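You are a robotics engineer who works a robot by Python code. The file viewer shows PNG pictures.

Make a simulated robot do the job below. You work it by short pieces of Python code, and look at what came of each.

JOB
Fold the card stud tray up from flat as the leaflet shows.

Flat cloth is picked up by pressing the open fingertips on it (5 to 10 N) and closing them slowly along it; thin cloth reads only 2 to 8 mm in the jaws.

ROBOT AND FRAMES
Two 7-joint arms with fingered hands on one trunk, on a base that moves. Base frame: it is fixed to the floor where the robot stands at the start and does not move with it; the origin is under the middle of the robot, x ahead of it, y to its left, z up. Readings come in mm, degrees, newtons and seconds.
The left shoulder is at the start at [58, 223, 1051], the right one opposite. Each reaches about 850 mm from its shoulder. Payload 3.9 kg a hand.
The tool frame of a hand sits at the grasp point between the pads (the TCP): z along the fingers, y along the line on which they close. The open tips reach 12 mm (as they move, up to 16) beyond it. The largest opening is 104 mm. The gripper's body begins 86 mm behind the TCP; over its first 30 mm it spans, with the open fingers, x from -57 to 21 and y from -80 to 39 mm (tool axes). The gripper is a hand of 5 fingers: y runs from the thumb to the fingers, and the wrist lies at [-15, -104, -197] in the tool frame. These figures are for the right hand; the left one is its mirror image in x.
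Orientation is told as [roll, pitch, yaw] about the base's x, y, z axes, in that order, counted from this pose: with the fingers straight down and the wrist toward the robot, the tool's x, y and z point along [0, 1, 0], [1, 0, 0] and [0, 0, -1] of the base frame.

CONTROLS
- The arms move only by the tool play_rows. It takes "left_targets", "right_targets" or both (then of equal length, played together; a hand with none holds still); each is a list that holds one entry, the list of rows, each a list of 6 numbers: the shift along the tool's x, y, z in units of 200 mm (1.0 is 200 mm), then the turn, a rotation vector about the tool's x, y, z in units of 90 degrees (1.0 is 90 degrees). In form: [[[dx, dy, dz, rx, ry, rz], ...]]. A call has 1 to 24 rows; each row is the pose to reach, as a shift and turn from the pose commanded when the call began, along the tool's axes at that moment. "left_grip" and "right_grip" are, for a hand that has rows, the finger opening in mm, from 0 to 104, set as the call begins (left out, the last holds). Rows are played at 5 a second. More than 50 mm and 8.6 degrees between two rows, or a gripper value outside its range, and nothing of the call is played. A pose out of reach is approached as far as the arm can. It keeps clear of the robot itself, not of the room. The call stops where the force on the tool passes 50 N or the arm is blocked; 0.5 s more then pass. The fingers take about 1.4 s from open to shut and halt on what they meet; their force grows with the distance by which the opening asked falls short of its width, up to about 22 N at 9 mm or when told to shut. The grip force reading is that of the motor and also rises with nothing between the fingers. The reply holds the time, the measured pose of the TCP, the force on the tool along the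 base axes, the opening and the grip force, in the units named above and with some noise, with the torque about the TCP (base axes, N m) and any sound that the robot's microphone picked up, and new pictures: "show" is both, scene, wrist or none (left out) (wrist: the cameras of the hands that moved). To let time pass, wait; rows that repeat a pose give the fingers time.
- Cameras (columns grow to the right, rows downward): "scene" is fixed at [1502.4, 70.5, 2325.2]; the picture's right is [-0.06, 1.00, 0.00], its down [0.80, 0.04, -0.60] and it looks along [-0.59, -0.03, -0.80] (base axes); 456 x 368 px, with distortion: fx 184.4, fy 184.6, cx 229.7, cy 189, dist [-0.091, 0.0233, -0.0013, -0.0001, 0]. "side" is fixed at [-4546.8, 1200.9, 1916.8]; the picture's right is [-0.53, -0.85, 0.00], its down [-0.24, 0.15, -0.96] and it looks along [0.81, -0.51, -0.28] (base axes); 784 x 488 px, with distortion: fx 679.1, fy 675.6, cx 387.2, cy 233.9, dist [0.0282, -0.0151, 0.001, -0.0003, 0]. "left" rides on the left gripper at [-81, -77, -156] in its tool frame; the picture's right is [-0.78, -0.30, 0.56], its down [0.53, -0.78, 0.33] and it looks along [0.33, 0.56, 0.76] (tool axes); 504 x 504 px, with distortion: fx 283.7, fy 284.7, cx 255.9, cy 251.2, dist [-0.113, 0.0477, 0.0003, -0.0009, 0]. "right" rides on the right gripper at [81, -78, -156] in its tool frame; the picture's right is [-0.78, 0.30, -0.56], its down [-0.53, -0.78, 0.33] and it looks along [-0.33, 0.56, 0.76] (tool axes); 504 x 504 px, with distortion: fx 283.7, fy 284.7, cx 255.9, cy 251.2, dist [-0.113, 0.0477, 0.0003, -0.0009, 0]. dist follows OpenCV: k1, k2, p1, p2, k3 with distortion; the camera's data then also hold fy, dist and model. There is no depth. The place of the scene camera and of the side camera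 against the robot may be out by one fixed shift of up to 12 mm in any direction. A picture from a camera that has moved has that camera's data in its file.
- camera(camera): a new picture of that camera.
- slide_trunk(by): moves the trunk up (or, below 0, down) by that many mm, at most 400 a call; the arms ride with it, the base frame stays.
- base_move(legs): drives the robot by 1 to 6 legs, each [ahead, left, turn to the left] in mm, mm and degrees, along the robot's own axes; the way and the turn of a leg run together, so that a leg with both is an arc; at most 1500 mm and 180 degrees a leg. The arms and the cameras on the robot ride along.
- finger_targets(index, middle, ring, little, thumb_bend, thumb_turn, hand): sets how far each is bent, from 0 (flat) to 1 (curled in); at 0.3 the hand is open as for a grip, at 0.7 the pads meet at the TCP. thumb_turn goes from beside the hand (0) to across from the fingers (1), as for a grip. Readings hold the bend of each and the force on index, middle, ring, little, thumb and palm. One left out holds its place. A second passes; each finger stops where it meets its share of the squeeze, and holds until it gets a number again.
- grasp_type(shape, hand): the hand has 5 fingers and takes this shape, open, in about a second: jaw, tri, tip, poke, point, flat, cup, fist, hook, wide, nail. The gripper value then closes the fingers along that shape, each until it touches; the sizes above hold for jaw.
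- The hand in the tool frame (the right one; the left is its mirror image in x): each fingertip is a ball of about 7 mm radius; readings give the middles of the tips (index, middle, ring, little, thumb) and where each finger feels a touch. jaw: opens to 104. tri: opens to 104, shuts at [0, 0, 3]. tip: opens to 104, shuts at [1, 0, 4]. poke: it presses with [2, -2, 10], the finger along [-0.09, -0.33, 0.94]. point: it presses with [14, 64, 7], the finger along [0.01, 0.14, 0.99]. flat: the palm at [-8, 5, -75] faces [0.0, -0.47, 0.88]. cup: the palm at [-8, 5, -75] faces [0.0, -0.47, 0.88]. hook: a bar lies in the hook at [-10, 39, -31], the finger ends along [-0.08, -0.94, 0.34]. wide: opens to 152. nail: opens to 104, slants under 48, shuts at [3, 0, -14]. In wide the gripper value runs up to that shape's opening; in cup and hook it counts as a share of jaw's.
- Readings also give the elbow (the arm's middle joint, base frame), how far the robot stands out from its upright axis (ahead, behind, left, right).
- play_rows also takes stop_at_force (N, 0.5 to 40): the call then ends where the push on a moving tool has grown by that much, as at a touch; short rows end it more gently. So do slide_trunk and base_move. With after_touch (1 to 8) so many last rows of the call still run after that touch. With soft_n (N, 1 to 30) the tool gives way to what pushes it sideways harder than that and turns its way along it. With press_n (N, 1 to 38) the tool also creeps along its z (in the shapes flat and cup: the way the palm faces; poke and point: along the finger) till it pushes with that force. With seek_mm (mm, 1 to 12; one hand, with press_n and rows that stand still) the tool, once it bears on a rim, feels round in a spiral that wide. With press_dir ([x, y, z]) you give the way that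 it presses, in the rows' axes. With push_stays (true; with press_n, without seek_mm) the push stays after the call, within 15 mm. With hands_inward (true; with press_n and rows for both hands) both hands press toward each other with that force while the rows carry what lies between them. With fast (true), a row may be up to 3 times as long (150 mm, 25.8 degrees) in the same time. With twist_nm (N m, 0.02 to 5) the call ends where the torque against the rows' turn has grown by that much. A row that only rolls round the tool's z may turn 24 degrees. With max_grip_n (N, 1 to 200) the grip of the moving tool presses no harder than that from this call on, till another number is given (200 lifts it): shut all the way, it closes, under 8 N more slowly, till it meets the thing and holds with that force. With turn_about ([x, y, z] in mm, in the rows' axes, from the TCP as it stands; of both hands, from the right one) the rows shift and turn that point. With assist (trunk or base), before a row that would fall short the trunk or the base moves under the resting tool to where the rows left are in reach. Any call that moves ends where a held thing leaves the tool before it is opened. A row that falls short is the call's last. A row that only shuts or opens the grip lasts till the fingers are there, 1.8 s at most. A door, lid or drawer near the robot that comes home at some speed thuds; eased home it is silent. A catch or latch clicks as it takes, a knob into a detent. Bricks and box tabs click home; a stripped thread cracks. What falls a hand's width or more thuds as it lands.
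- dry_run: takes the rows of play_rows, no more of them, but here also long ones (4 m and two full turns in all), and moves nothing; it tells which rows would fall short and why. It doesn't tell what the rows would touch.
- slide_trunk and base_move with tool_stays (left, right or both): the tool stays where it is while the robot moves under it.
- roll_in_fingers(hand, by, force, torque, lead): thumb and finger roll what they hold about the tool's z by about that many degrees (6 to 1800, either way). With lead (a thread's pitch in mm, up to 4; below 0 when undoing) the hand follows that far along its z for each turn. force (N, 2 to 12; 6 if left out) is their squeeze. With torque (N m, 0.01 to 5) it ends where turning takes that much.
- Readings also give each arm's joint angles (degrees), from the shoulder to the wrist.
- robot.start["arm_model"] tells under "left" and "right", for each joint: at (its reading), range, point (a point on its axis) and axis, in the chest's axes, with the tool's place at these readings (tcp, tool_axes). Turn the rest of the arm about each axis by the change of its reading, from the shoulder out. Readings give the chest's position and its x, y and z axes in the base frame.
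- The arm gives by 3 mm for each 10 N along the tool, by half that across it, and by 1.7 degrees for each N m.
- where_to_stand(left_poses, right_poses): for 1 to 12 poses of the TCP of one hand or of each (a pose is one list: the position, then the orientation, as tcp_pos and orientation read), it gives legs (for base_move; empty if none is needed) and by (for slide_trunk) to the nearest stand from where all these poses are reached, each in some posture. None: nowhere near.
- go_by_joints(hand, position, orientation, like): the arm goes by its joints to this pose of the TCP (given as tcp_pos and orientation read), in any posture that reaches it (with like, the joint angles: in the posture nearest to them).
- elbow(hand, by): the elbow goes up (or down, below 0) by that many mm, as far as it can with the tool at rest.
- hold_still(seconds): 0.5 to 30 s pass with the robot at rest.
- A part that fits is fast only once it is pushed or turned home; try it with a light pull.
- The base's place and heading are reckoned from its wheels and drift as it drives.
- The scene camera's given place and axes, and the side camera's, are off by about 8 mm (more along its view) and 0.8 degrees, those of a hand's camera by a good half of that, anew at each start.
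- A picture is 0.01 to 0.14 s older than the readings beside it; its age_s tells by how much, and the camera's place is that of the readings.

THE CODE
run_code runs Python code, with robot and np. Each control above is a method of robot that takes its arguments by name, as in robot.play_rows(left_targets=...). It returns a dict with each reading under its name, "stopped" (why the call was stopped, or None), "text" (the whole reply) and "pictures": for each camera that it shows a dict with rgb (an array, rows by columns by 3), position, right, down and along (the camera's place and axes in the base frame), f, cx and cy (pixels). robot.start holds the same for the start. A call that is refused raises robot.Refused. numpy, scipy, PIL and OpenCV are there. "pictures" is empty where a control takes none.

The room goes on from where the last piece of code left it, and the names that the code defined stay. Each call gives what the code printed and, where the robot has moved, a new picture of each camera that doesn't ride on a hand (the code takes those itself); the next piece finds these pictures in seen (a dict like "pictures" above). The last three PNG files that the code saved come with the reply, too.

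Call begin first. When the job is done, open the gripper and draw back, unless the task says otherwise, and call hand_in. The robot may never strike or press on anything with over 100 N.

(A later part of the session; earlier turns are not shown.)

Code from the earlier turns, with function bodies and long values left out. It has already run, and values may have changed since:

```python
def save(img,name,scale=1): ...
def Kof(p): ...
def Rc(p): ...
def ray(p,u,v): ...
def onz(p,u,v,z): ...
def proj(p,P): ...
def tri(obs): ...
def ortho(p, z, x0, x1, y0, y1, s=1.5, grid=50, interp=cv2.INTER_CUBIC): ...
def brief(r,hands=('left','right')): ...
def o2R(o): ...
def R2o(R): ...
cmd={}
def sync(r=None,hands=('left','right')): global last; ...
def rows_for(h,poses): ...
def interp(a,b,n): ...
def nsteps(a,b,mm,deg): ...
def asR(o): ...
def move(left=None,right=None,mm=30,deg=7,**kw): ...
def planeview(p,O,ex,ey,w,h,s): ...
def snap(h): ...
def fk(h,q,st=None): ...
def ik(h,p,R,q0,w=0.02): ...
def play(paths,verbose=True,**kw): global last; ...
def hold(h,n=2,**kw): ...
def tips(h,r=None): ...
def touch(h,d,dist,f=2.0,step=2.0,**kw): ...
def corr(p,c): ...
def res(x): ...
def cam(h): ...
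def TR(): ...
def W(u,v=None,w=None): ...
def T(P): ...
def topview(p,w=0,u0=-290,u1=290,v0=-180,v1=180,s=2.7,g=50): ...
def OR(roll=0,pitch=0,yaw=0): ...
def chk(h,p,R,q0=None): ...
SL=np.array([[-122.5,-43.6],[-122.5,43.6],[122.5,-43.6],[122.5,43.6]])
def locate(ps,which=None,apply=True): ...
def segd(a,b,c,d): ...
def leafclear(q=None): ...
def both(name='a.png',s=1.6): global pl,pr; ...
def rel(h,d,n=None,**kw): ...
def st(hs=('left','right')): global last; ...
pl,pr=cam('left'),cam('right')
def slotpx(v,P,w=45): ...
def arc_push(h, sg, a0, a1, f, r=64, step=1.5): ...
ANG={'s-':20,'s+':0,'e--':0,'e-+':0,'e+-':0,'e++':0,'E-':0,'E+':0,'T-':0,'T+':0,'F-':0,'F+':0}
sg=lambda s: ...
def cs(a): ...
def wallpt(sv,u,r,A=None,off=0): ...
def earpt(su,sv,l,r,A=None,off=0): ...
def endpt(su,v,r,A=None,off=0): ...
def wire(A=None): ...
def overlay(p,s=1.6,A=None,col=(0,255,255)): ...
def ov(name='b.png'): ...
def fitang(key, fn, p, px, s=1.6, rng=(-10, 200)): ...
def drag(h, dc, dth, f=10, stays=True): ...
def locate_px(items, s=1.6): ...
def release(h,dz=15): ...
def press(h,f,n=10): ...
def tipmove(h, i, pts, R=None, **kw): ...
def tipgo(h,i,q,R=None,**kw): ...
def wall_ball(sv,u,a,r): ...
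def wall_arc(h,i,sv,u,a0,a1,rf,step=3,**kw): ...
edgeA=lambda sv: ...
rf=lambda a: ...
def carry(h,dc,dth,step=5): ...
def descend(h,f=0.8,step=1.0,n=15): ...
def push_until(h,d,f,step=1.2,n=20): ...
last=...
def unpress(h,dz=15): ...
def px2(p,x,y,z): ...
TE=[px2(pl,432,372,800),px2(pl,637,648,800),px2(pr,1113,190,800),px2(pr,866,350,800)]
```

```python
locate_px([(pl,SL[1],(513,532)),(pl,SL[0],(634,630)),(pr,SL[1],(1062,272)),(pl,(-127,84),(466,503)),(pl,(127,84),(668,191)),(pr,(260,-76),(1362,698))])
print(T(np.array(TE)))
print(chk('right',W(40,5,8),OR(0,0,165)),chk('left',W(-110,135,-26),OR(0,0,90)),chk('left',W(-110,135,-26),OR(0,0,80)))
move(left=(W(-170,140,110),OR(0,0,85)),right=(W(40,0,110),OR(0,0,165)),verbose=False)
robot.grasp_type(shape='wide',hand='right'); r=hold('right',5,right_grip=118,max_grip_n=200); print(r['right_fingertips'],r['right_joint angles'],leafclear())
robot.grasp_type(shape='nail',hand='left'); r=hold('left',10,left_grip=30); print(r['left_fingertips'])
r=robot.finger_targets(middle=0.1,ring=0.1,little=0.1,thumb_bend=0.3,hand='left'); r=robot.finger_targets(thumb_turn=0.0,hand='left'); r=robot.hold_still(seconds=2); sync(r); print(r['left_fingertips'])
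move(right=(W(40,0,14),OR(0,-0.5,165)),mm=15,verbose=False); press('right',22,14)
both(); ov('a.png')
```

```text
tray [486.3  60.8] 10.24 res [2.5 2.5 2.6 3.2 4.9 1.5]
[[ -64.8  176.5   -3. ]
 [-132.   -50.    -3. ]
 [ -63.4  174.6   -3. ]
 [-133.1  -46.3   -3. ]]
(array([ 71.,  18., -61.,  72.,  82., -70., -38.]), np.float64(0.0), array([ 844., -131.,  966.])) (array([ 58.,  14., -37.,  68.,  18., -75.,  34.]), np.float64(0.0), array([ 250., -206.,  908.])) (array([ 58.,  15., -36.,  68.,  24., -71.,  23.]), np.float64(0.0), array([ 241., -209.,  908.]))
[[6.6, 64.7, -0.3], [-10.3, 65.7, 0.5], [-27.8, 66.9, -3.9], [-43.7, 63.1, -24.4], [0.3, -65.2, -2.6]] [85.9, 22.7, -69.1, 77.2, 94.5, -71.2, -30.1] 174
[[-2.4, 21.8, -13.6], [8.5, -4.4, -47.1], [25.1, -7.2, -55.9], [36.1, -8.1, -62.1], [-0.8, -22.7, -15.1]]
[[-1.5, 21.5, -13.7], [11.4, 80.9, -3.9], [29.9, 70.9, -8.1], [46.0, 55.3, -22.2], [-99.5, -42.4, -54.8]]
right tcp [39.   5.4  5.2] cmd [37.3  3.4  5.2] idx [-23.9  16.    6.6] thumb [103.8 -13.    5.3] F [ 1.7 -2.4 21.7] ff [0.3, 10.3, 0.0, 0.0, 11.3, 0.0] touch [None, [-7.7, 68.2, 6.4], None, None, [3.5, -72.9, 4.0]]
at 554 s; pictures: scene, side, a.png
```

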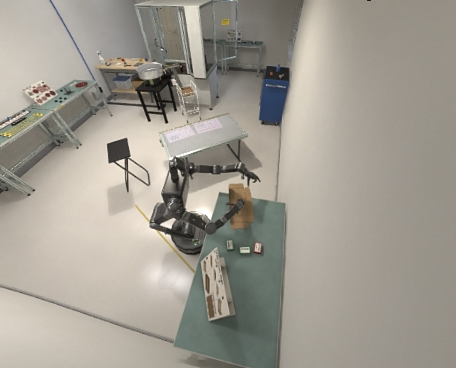

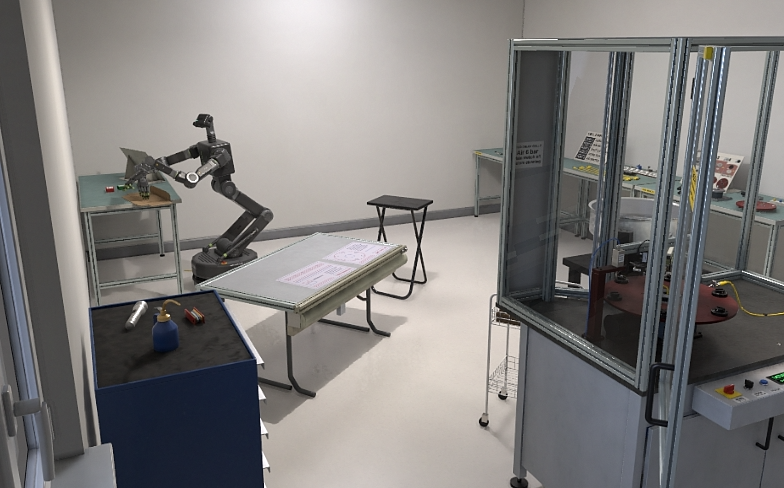

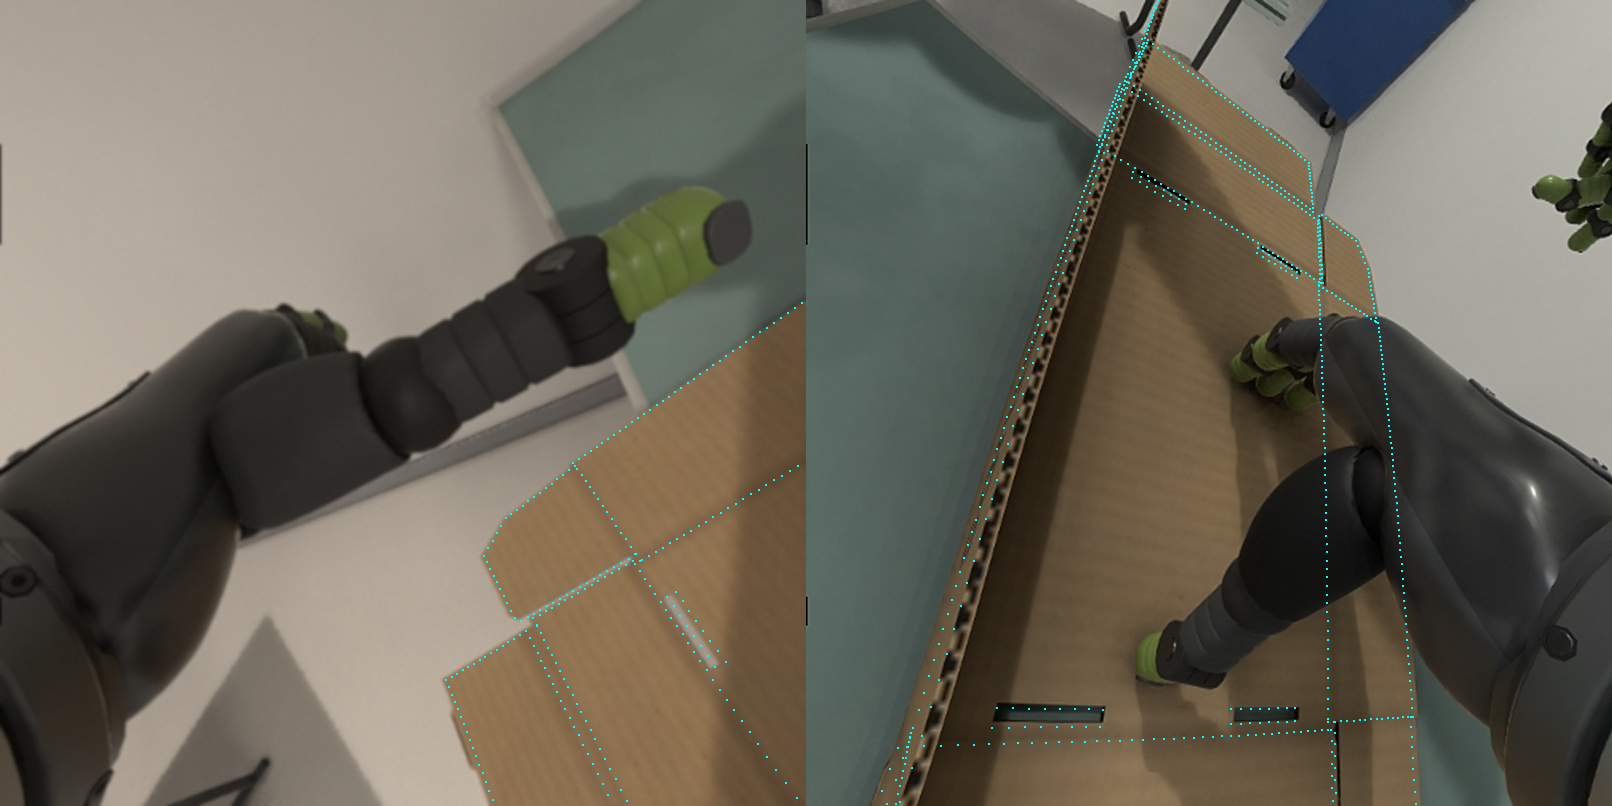

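```python
r=robot.finger_targets(thumb_bend=0.85,thumb_turn=0.0,hand='left'); r=robot.hold_still(seconds=2); sync(r,('left',)); print(r['left_fingertips'])
tipgo('left',0,[-110,165,60],OR(0,0,82),mm=15,verbose=False)
tipgo('left',0,[-110,165,-14],mm=8,stop_at_force=5,verbose=False); st(['left'])
tipgo('left',0,[-110,136,-14],mm=4,stop_at_force=5,verbose=False); st(['left'])
both(); ov('a.png')
```

```text
[[-1.5, 21.5, -13.7], [10.8, 91.5, -8.0], [31.1, 86.0, -12.6], [50.8, 71.5, -30.7], [-74.5, 24.8, -45.7]]
left tcp [-115.   144.4  -27.9] cmd [-114.5  143.9  -27.7] idx [-110.6  165.5  -14.2] thumb [-39.6 160.6  19.9] F [ 0.1  0.2 -0.1] ff [0.0, 0.1, 0.0, 0.1, 0.0, 0.0] touch None
left tcp [-115.1  116.4  -28.4] cmd [-114.5  114.9  -27.7] idx [-110.8  137.5  -14.7] thumb [-39.8 132.6  19.4] F [-0.1  0.1 -0. ] ff [0.0, 0.1, 0.1, 0.0, 0.0, 0.0] touch None
at 566 s; pictures: scene, side, a.png
```

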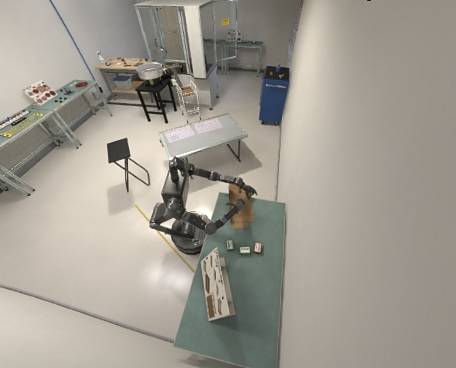

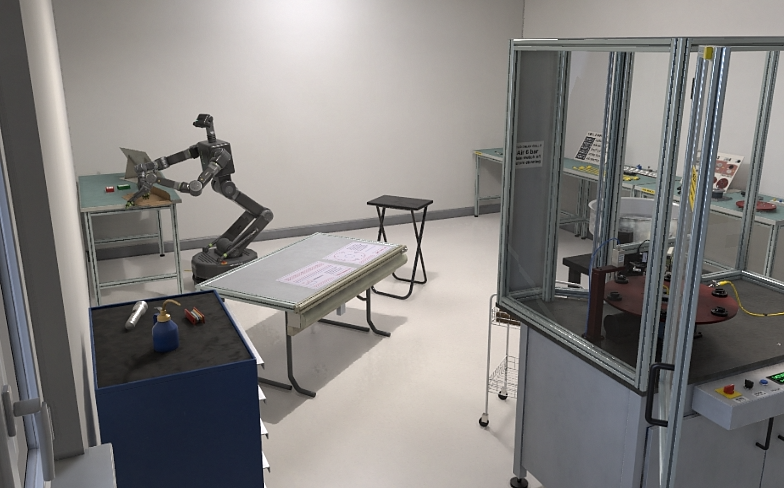

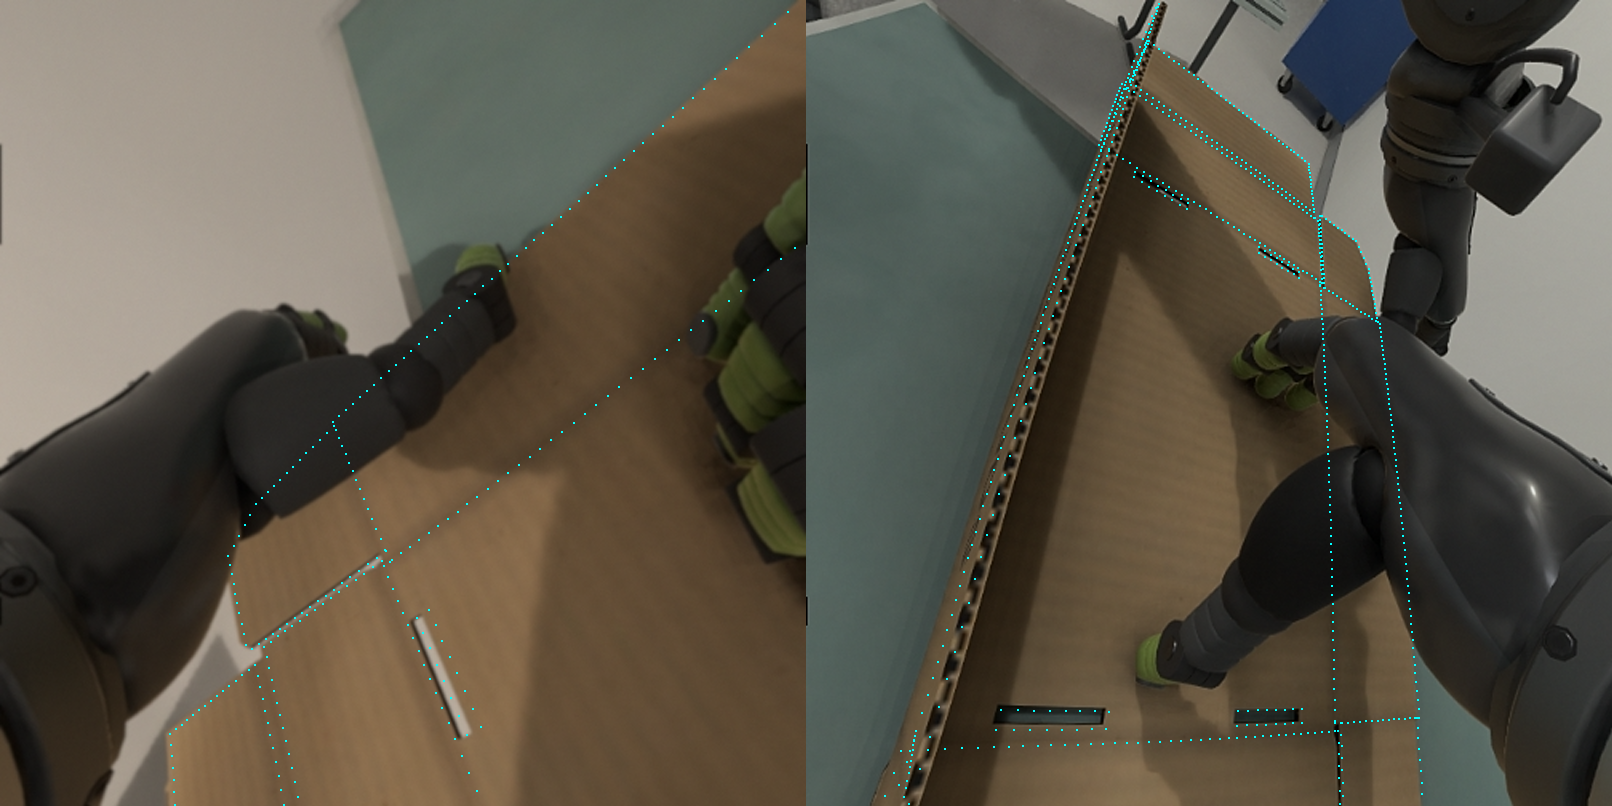

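```python
oL=np.array(last['left_fingertips'][0])
def arc_fixed(h,o,pts,R=None,**kw):
    R=cmd[h][1] if R is None else R
    return play({h:[(W(q)-R@o,R) for q in pts]},verbose=False,**kw)
rf=lambda a:52
for a0,a1 in ((-2,20),(20,40),(40,58),(58,75)):
    arc_fixed('left',oL,[wall_ball(1,-108,a,rf(a)) for a in np.linspace(a0,a1,8)[1:]]); r=st(['left'])
    if np.linalg.norm(r['left_mean force'])>12: break
st(['right']); both(); ANG['s+']=65; ov('a.png')
```

```text
left tcp [-113.   112.4   -8.1] cmd [-112.5  112.2   -5.3] idx [-107.6  135.4    4.9] thumb [-37.6 128.7  39.6] F [-0.3 -0.3 -5.2] ff [4.4, 0.0, 0.1, 0.0, 0.0, 0.1] touch [[0.0, 32.1, -20.8], None, None, None, None]
left tcp [-114.8  105.7    9.6] cmd [-112.5  106.2   12.1] idx [-110.3  130.3   21.1] thumb [-39.4 122.   57.1] F [ 0.8  0.3 -7. ] ff [6.3, 0.0, 0.0, 0.0, 0.1, 0.0] touch [[-1.4, 22.7, -14.9], None, None, None, None]
left tcp [-113.5   96.7   21.9] cmd [-112.5   96.    25.1] idx [-108.9  122.6   33.7] thumb [-38.  113.   69.4] F [ 0.3  2.3 -6.3] ff [5.8, 0.1, 0.0, 0.0, 0.1, 0.0] touch [[-1.4, 22.1, -12.9], None, None, None, None]
left tcp [-113.4   85.1   32.9] cmd [-112.5   83.    33.9] idx [-108.8  111.7   44.1] thumb [-38.  101.7  80.5] F [-1.   3.9 -4.8] ff [5.2, 0.0, 0.1, 0.0, 0.1, 0.1] touch [[-0.7, 23.4, -12.8], None, None, None, None]
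right tcp [37.2  4.2  4.9] cmd [37.3  3.4  5.2] idx [-27.7  15.1   7.8] thumb [102.5 -13.8   5.6] F [ 1.6 -2.3 22.1] ff [0.0, 12.3, 0.0, 0.0, 9.7, 0.0] touch [None, [-8.0, 68.3, 7.3], None, None, [2.8, -72.5, 3.5]]
at 576 s; pictures: scene, side, a.png
```

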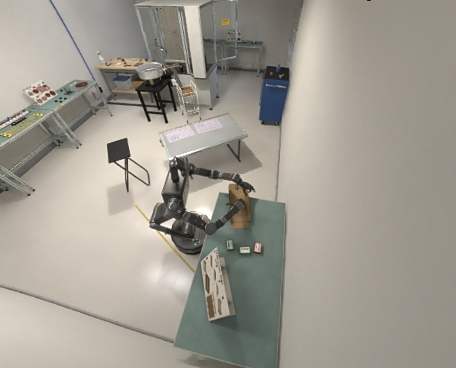

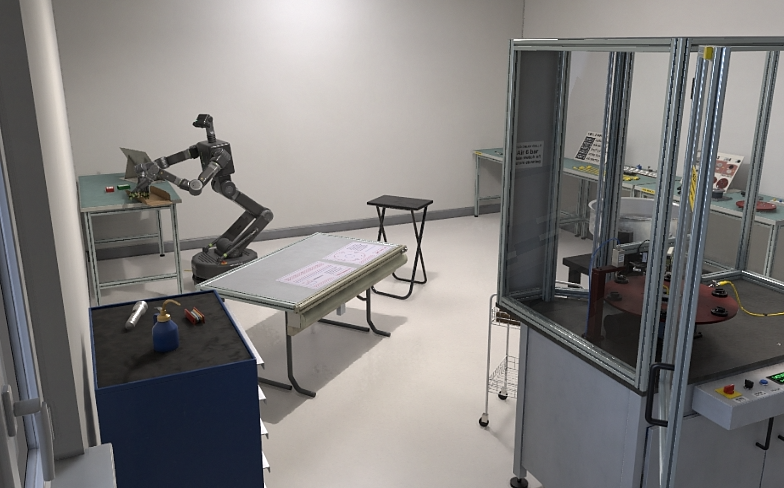

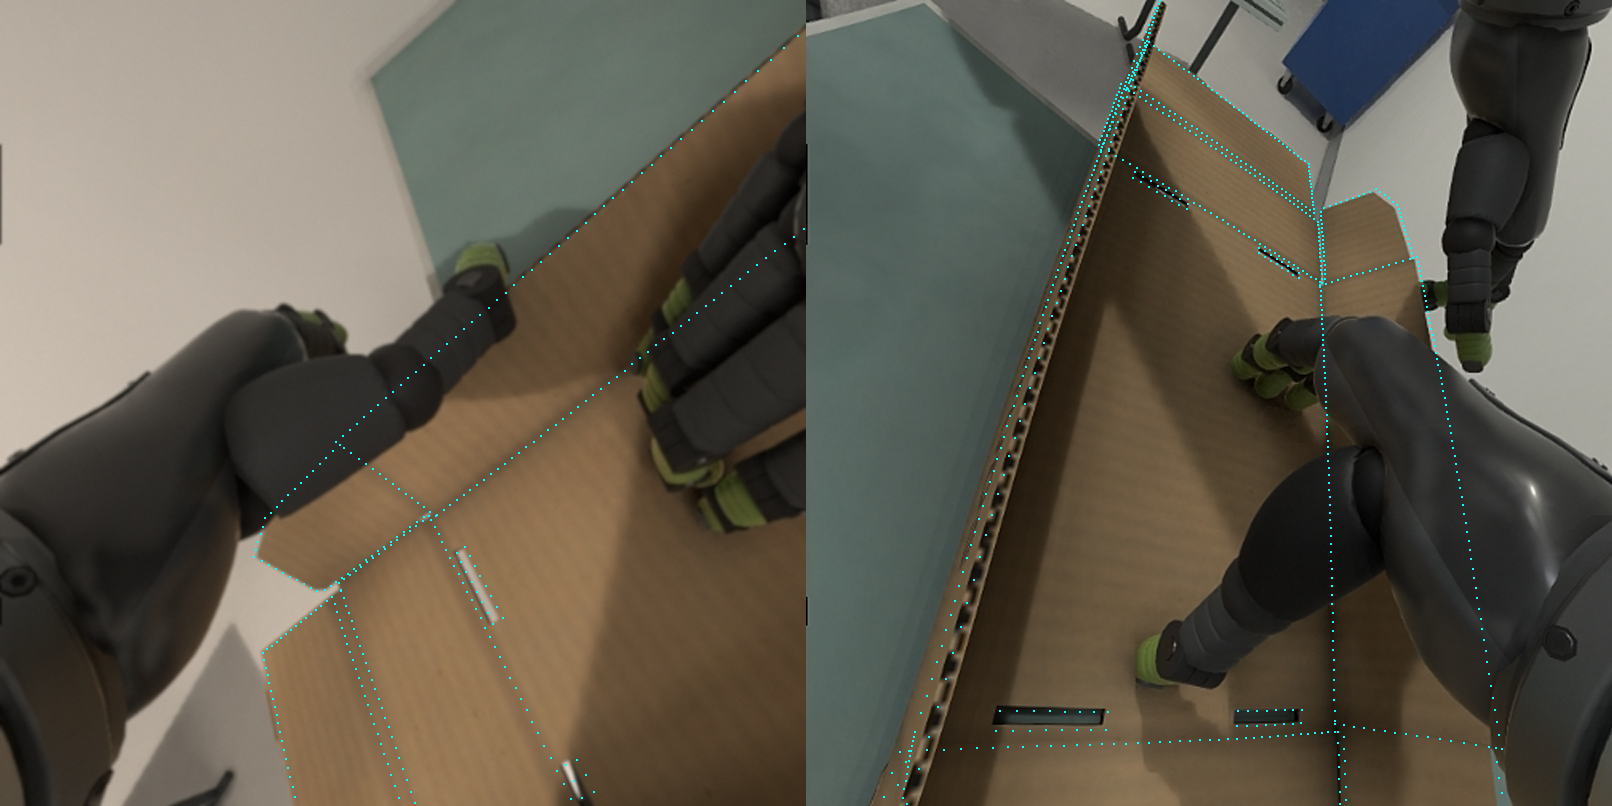

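```python
arc_fixed('left',oL,[wall_ball(1,-108,a,55) for a in np.linspace(75,28,10)[1:]]); st(['left'])
unpress('right',12)
move(right=(W(38,-36,14),OR(0,-0.5,173)),mm=15,verbose=False); press('right',24,14)
sync(hands=('left',)); oL=np.array(last['left_fingertips'][0])
arc_fixed('left',oL,[wall_ball(1,u,28,55) for u in (-100,-90)])
for a0,a1 in ((28,75),(75,105),(105,122),(122,134)):
    arc_fixed('left',oL,[wall_ball(1,-90,a,54) for a in np.linspace(a0,a1,int((a1-a0)/3)+1)[1:]]); r=st(['left'])
    if np.linalg.norm(r['left_mean force'])>12: break
st(['right']); both(); ANG['s+']=125; ov('a.png')
```

```text
left tcp [-114.   114.2    2.6] cmd [-112.5  113.2    3.3] idx [-108.7  135.5   15.1] thumb [-38.6 130.3  50.2] F [ 0.1 -0.3 -0. ] ff [0.1, 0.1, 0.0, 0.1, 0.0, 0.0] touch None
t 581.5 stopped: stopped in row 3 (right hand): the held thing left the tool; the commanded pose is now the measured one
  right [528.9  47.9 811.4] [   0.1    0.  -179.9] F [ 0.3  0.4 -0.4] open 119.3 ff [0.1, 0.0, 0.0, 0.0, 0.0, 0.0]
right tcp [ 37.6 -20.2   4.3] cmd [ 37.8 -19.7   5.4] idx [-27.9 -14.6   7.1] thumb [104.1 -32.3   5.8] F [ 2.1 -2.9 21.5] ff [0.0, 14.5, 0.1, 0.0, 8.7, 0.0] touch [None, [-8.1, 71.9, 6.0], None, None, [2.3, -72.1, 3.3]]
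left tcp [-95.4  85.7  35.8] cmd [-95.3  83.4  37.1] idx [-91.3 111.1  47.9] thumb [-20.  102.3  83.4] F [ 0.2  3.  -2.7] ff [4.2, 0.0, 0.1, 0.0, 0.1, 0.0] touch [[-1.8, 20.8, -13.9], None, None, None, None]
left tcp [-95.1  58.   42.6] cmd [-95.3  55.4  42.3] idx [-90.1  84.7  54.8] thumb [-19.7  74.4  90.2] F [-0.3  4.1 -0.7] ff [4.1, 0.1, 0.0, 0.0, 0.0, 0.1] touch [[-1.8, 21.8, -12.3], None, None, None, None]
left tcp [-95.6  41.6  40. ] cmd [-95.3  39.6  38.6] idx [-90.9  67.8  52.7] thumb [-20.3  58.   87.8] F [0.6 4.7 0.4] ff [4.7, 0.0, 0.0, 0.0, 0.0, 0.0] touch [[-4.2, 24.5, -7.2], None, None, None, None]
left tcp [-95.3  32.7  35.5] cmd [-95.3  29.4  33.3] idx [-91.4  60.8  47.6] thumb [-20.1  48.9  83.4] F [0.4 5.8 1.3] ff [5.3, 0.0, 0.0, 0.0, 0.1, 0.0] touch [[-4.3, 25.1, -4.4], None, None, None, None]
right tcp [ 35.3 -18.7   5. ] cmd [ 37.8 -19.7   5.4] idx [-30.2 -13.5   8.4] thumb [101.8 -31.5   5.6] F [-2.3 -0.3 23.7] ff [0.0, 15.5, 0.1, 0.0, 8.6, 0.0] touch [None, [-7.9, 68.8, 7.1], None, None, [2.1, -72.9, 2.8]]
at 598 s; pictures: scene, side, a.png
```

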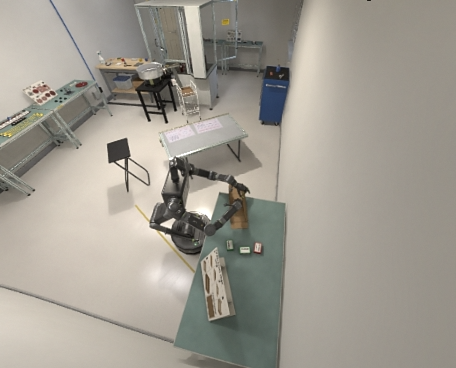

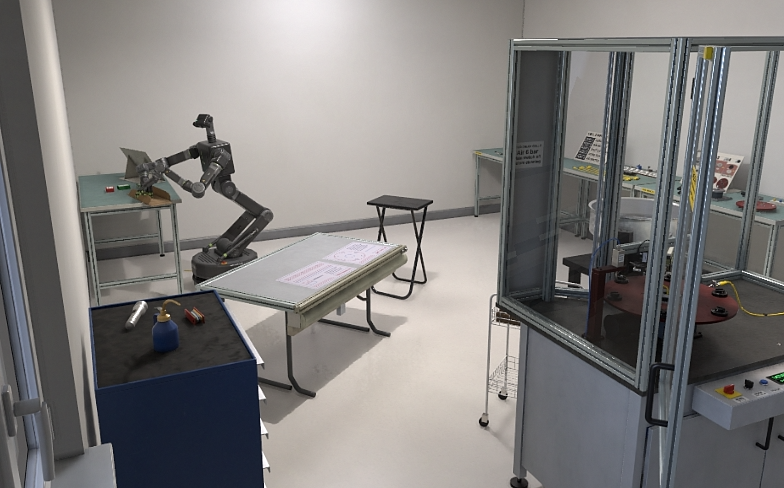

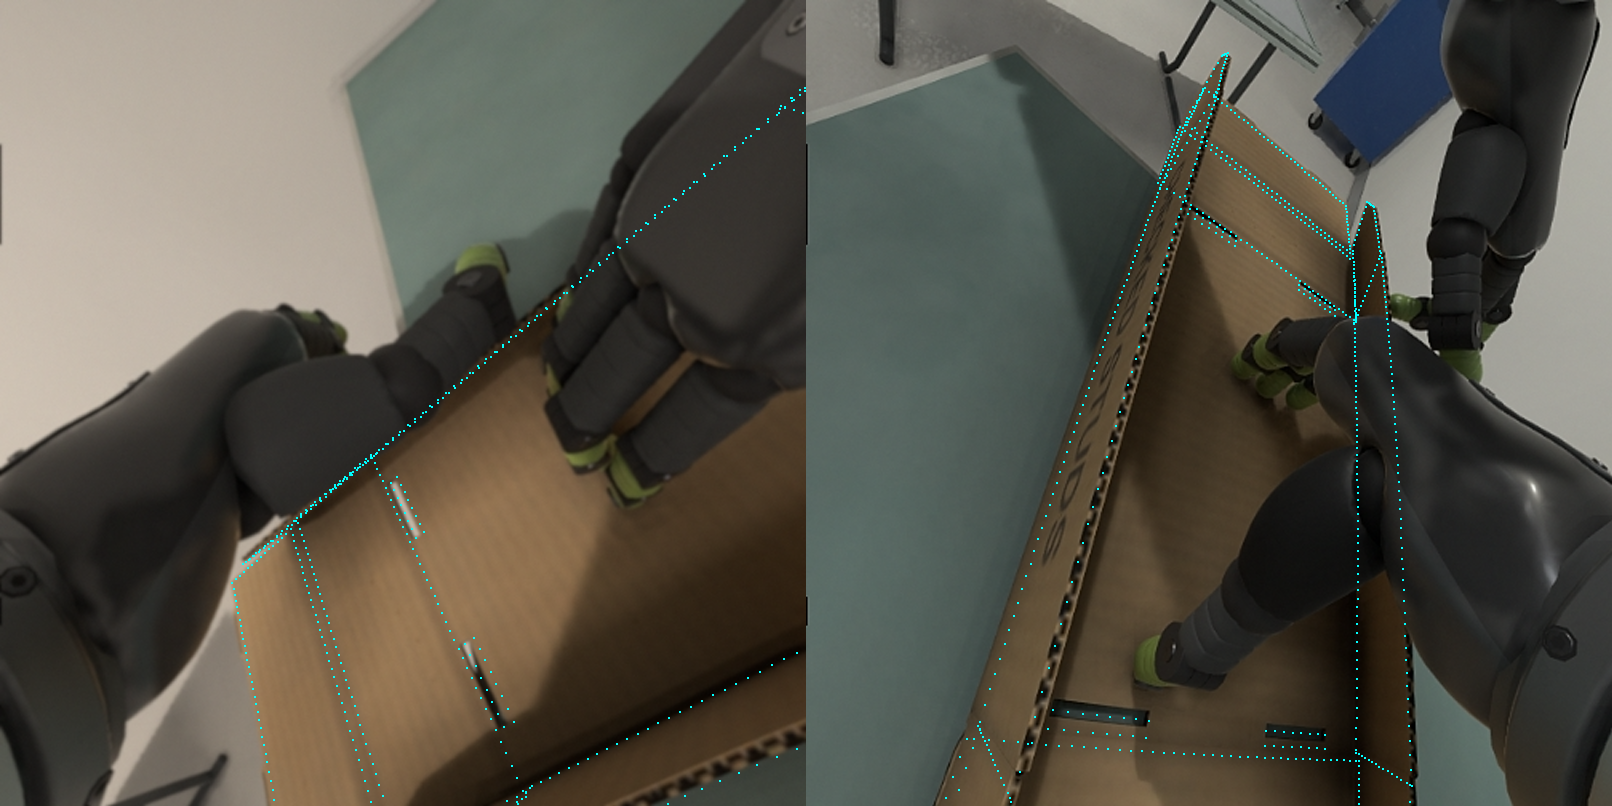

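```python
_move=move
def move(left=None,right=None,**kw):
    for i in range(3):
        r=_move(left=left,right=right,**kw)
        if not (r['stopped'] and 'held thing left' in r['stopped']): break
    return r
arc_fixed('left',oL,[wall_ball(1,-90,a,54) for a in np.linspace(134,74,16)[1:]]); r=st(['left'])
robot.hold_still(seconds=2)
both(); ANG['s+']=87; ov('a.png')
```

```text
left tcp [-94.9  84.9  35.3] cmd [-95.3  84.2  36.7] idx [-90.4 106.4  48.3] thumb [-19.6 101.1  83.1] F [ 0.  -0.1 -0.3] ff [0.0, 0.0, 0.0, 0.1, 0.0, 0.0] touch None
at 604 s; pictures: scene, side, a.png
```

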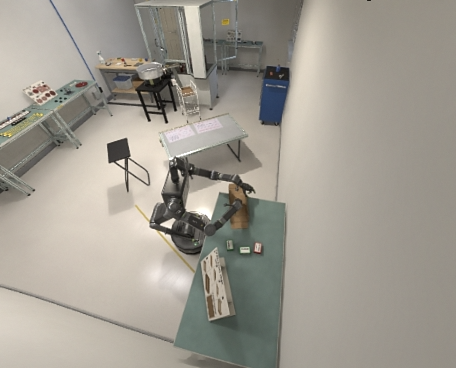

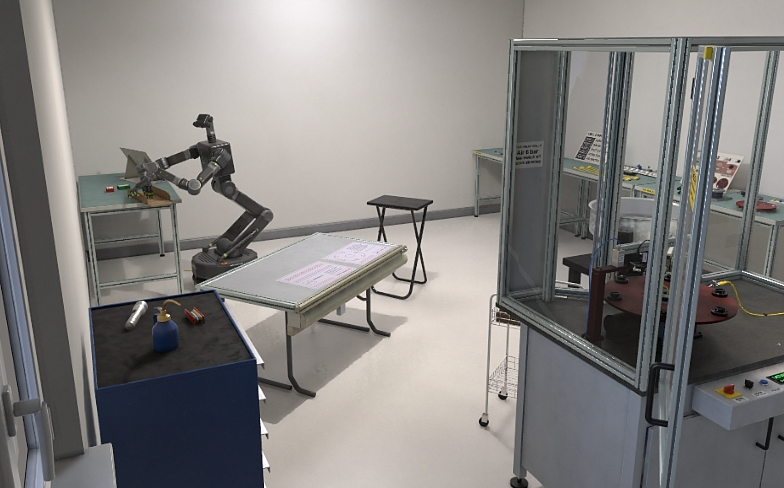

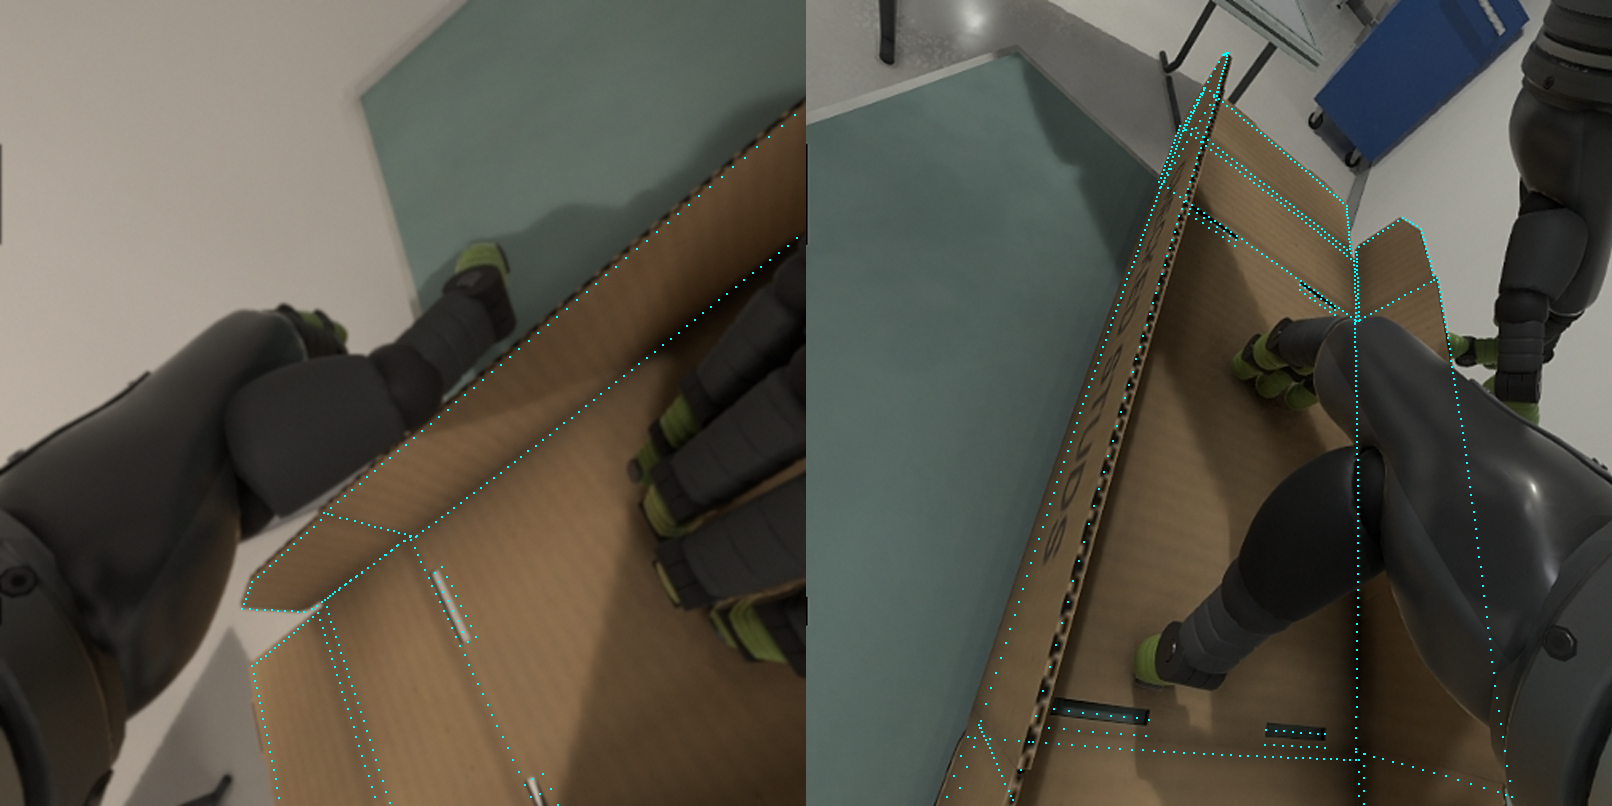

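```python
ANG['s-']=86; ANG['s+']=87
rel('left',[-20,25,0],verbose=False); rel('left',[-40,0,80],verbose=False)
robot.grasp_type(shape='point',hand='left'); r=robot.hold_still(seconds=2); sync(r,('left',)); print(r['left_fingertips'])
def ear_ball(su,sv,a,l=56,r=43,off=10):
    A=dict(ANG); A['e'+sg(su)+sg(sv)]=a; return earpt(su,sv,l,r,A,off)
RL=OR(0,10,65)
print(chk('left',W(ear_ball(-1,1,-10))-RL@np.array(r['left_fingertips'][0]),RL),chk('left',W(ear_ball(-1,-1,-10))-RL@np.array(r['left_fingertips'][0]),RL))
q=ear_ball(-1,1,-12); print(q)
tipgo('left',0,q+[0,0,60],RL,verbose=False); tipgo('left',0,q,mm=12,verbose=False); st(['left'])
both(); ov('a.png')
```

```text
[[-13.6, 63.3, -0.3], [9.7, -7.4, -56.9], [25.1, -9.9, -62.0], [36.7, -9.9, -67.3], [-18.0, 31.3, -27.2]]
(array([ 57.,  31., -26.,  86.,  45., -94.,   3.]), np.float64(0.0), array([ 158., -247.,  925.])) (array([  30.,   43.,  -13.,  134.,   52., -106.,   25.]), np.float64(0.0), array([ 107., -368.,  880.]))
[-178.7  104.6   41.8]
left tcp [-216.8   51.7   52.1] cmd [-217.4   53.8   52.5] idx [-178.1  102.5   41.4] thumb [-185.5   76.3   73.5] F [-0.1  0.3 -0. ] ff [0.0, 0.1, 0.1, 0.0, 0.0, 0.0] touch None
at 614 s; pictures: scene, side, a.png
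```

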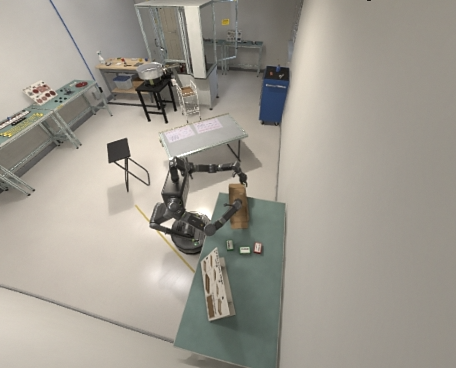

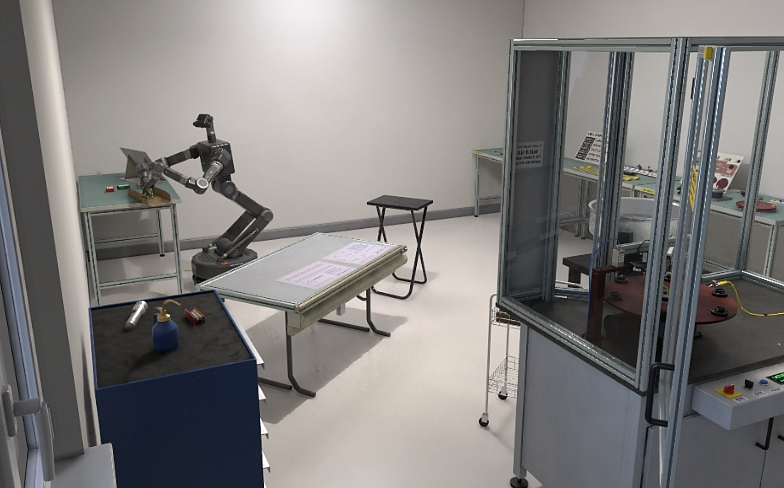

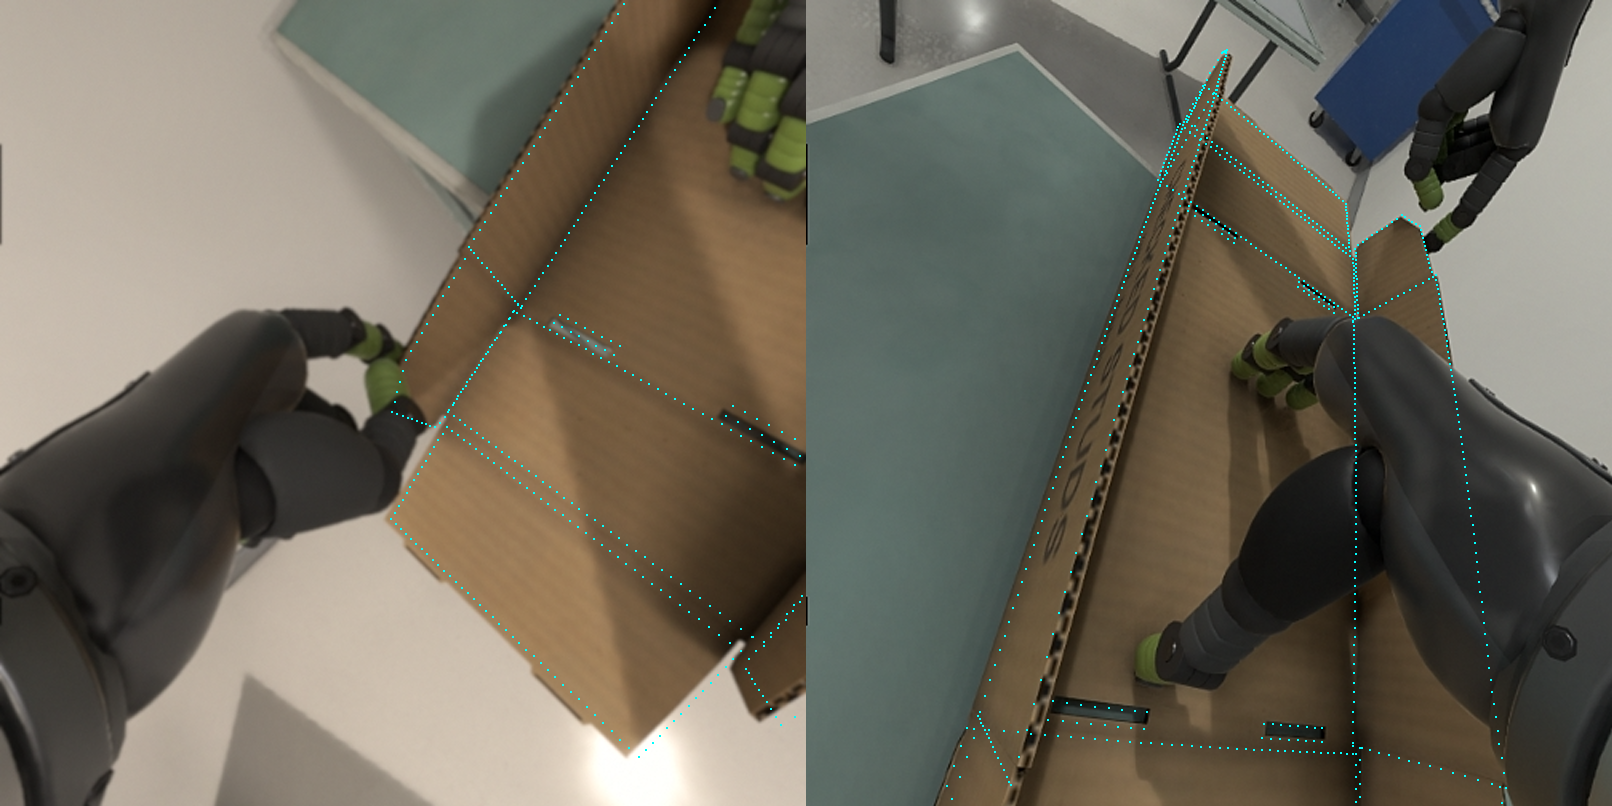

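```python
def ear_sweep(h,su,sv,a0,a1,step=5,**kw):
    o=np.array(last[h+'_fingertips'][0]) if 'o' not in kw else kw.pop('o')
    n=int(np.ceil(abs(a1-a0)/step))
    return arc_fixed(h,o,[ear_ball(su,sv,a,**kw) for a in np.linspace(a0,a1,n+1)[1:]])
oL=np.array(last['left_fingertips'][0])
for a0,a1 in ((-12,45),(45,95),(95,130)):
    ear_sweep('left',-1,1,a0,a1,o=oL); r=st(['left'])
    if np.linalg.norm(r['left_mean force'])>6: break
both(); ANG['e-+']=128; ov('b.png')
ear_sweep('left',-1,1,a1,65,o=oL); st(['left'])
both(); ANG['e-+']=90; ov('a.png')
```

```text
left tcp [-210.8   -1.9   54.2] cmd [-211.4   -0.    55.3] idx [-172.8   47.9   43.5] thumb [-179.5   22.7   75.5] F [-1.   0.5 -0.5] ff [0.8, 0.0, 0.1, 0.0, 0.0, 0.0] touch [[-20.0, 59.3, -3.8], None, None, None, None]
left tcp [-169.   -26.8   54.4] cmd [-169.8  -24.1   56.6] idx [-130.3   23.2   42.9] thumb [-137.7   -2.2   75.7] F [-0.5 -0.2  0.1] ff [0.6, 0.0, 0.0, 0.0, 0.1, 0.0] touch [[-18.6, 68.8, -2.8], None, None, None, None]
left tcp [-134.3  -18.8   56.5] cmd [-136.4  -16.8   56.2] idx [-94.7  31.   45.1] thumb [-102.8    5.8   77.8] F [-0.7 -0.   0.3] ff [0.7, 0.0, 0.0, 0.1, 0.0, 0.1] touch [[-19.1, 69.1, -2.2], None, None, None, None]
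left tcp [-196.1  -16.3   55.3] cmd [-197.4  -14.    56.1] idx [-158.1   34.4   44.6] thumb [-164.7    8.2   76.6] F [ 0.  -0.3  0.1] ff [0.0, 0.0, 0.0, 0.0, 0.0, 0.1] touch None
at 627 s; pictures: scene, side, b.png, a.png
```

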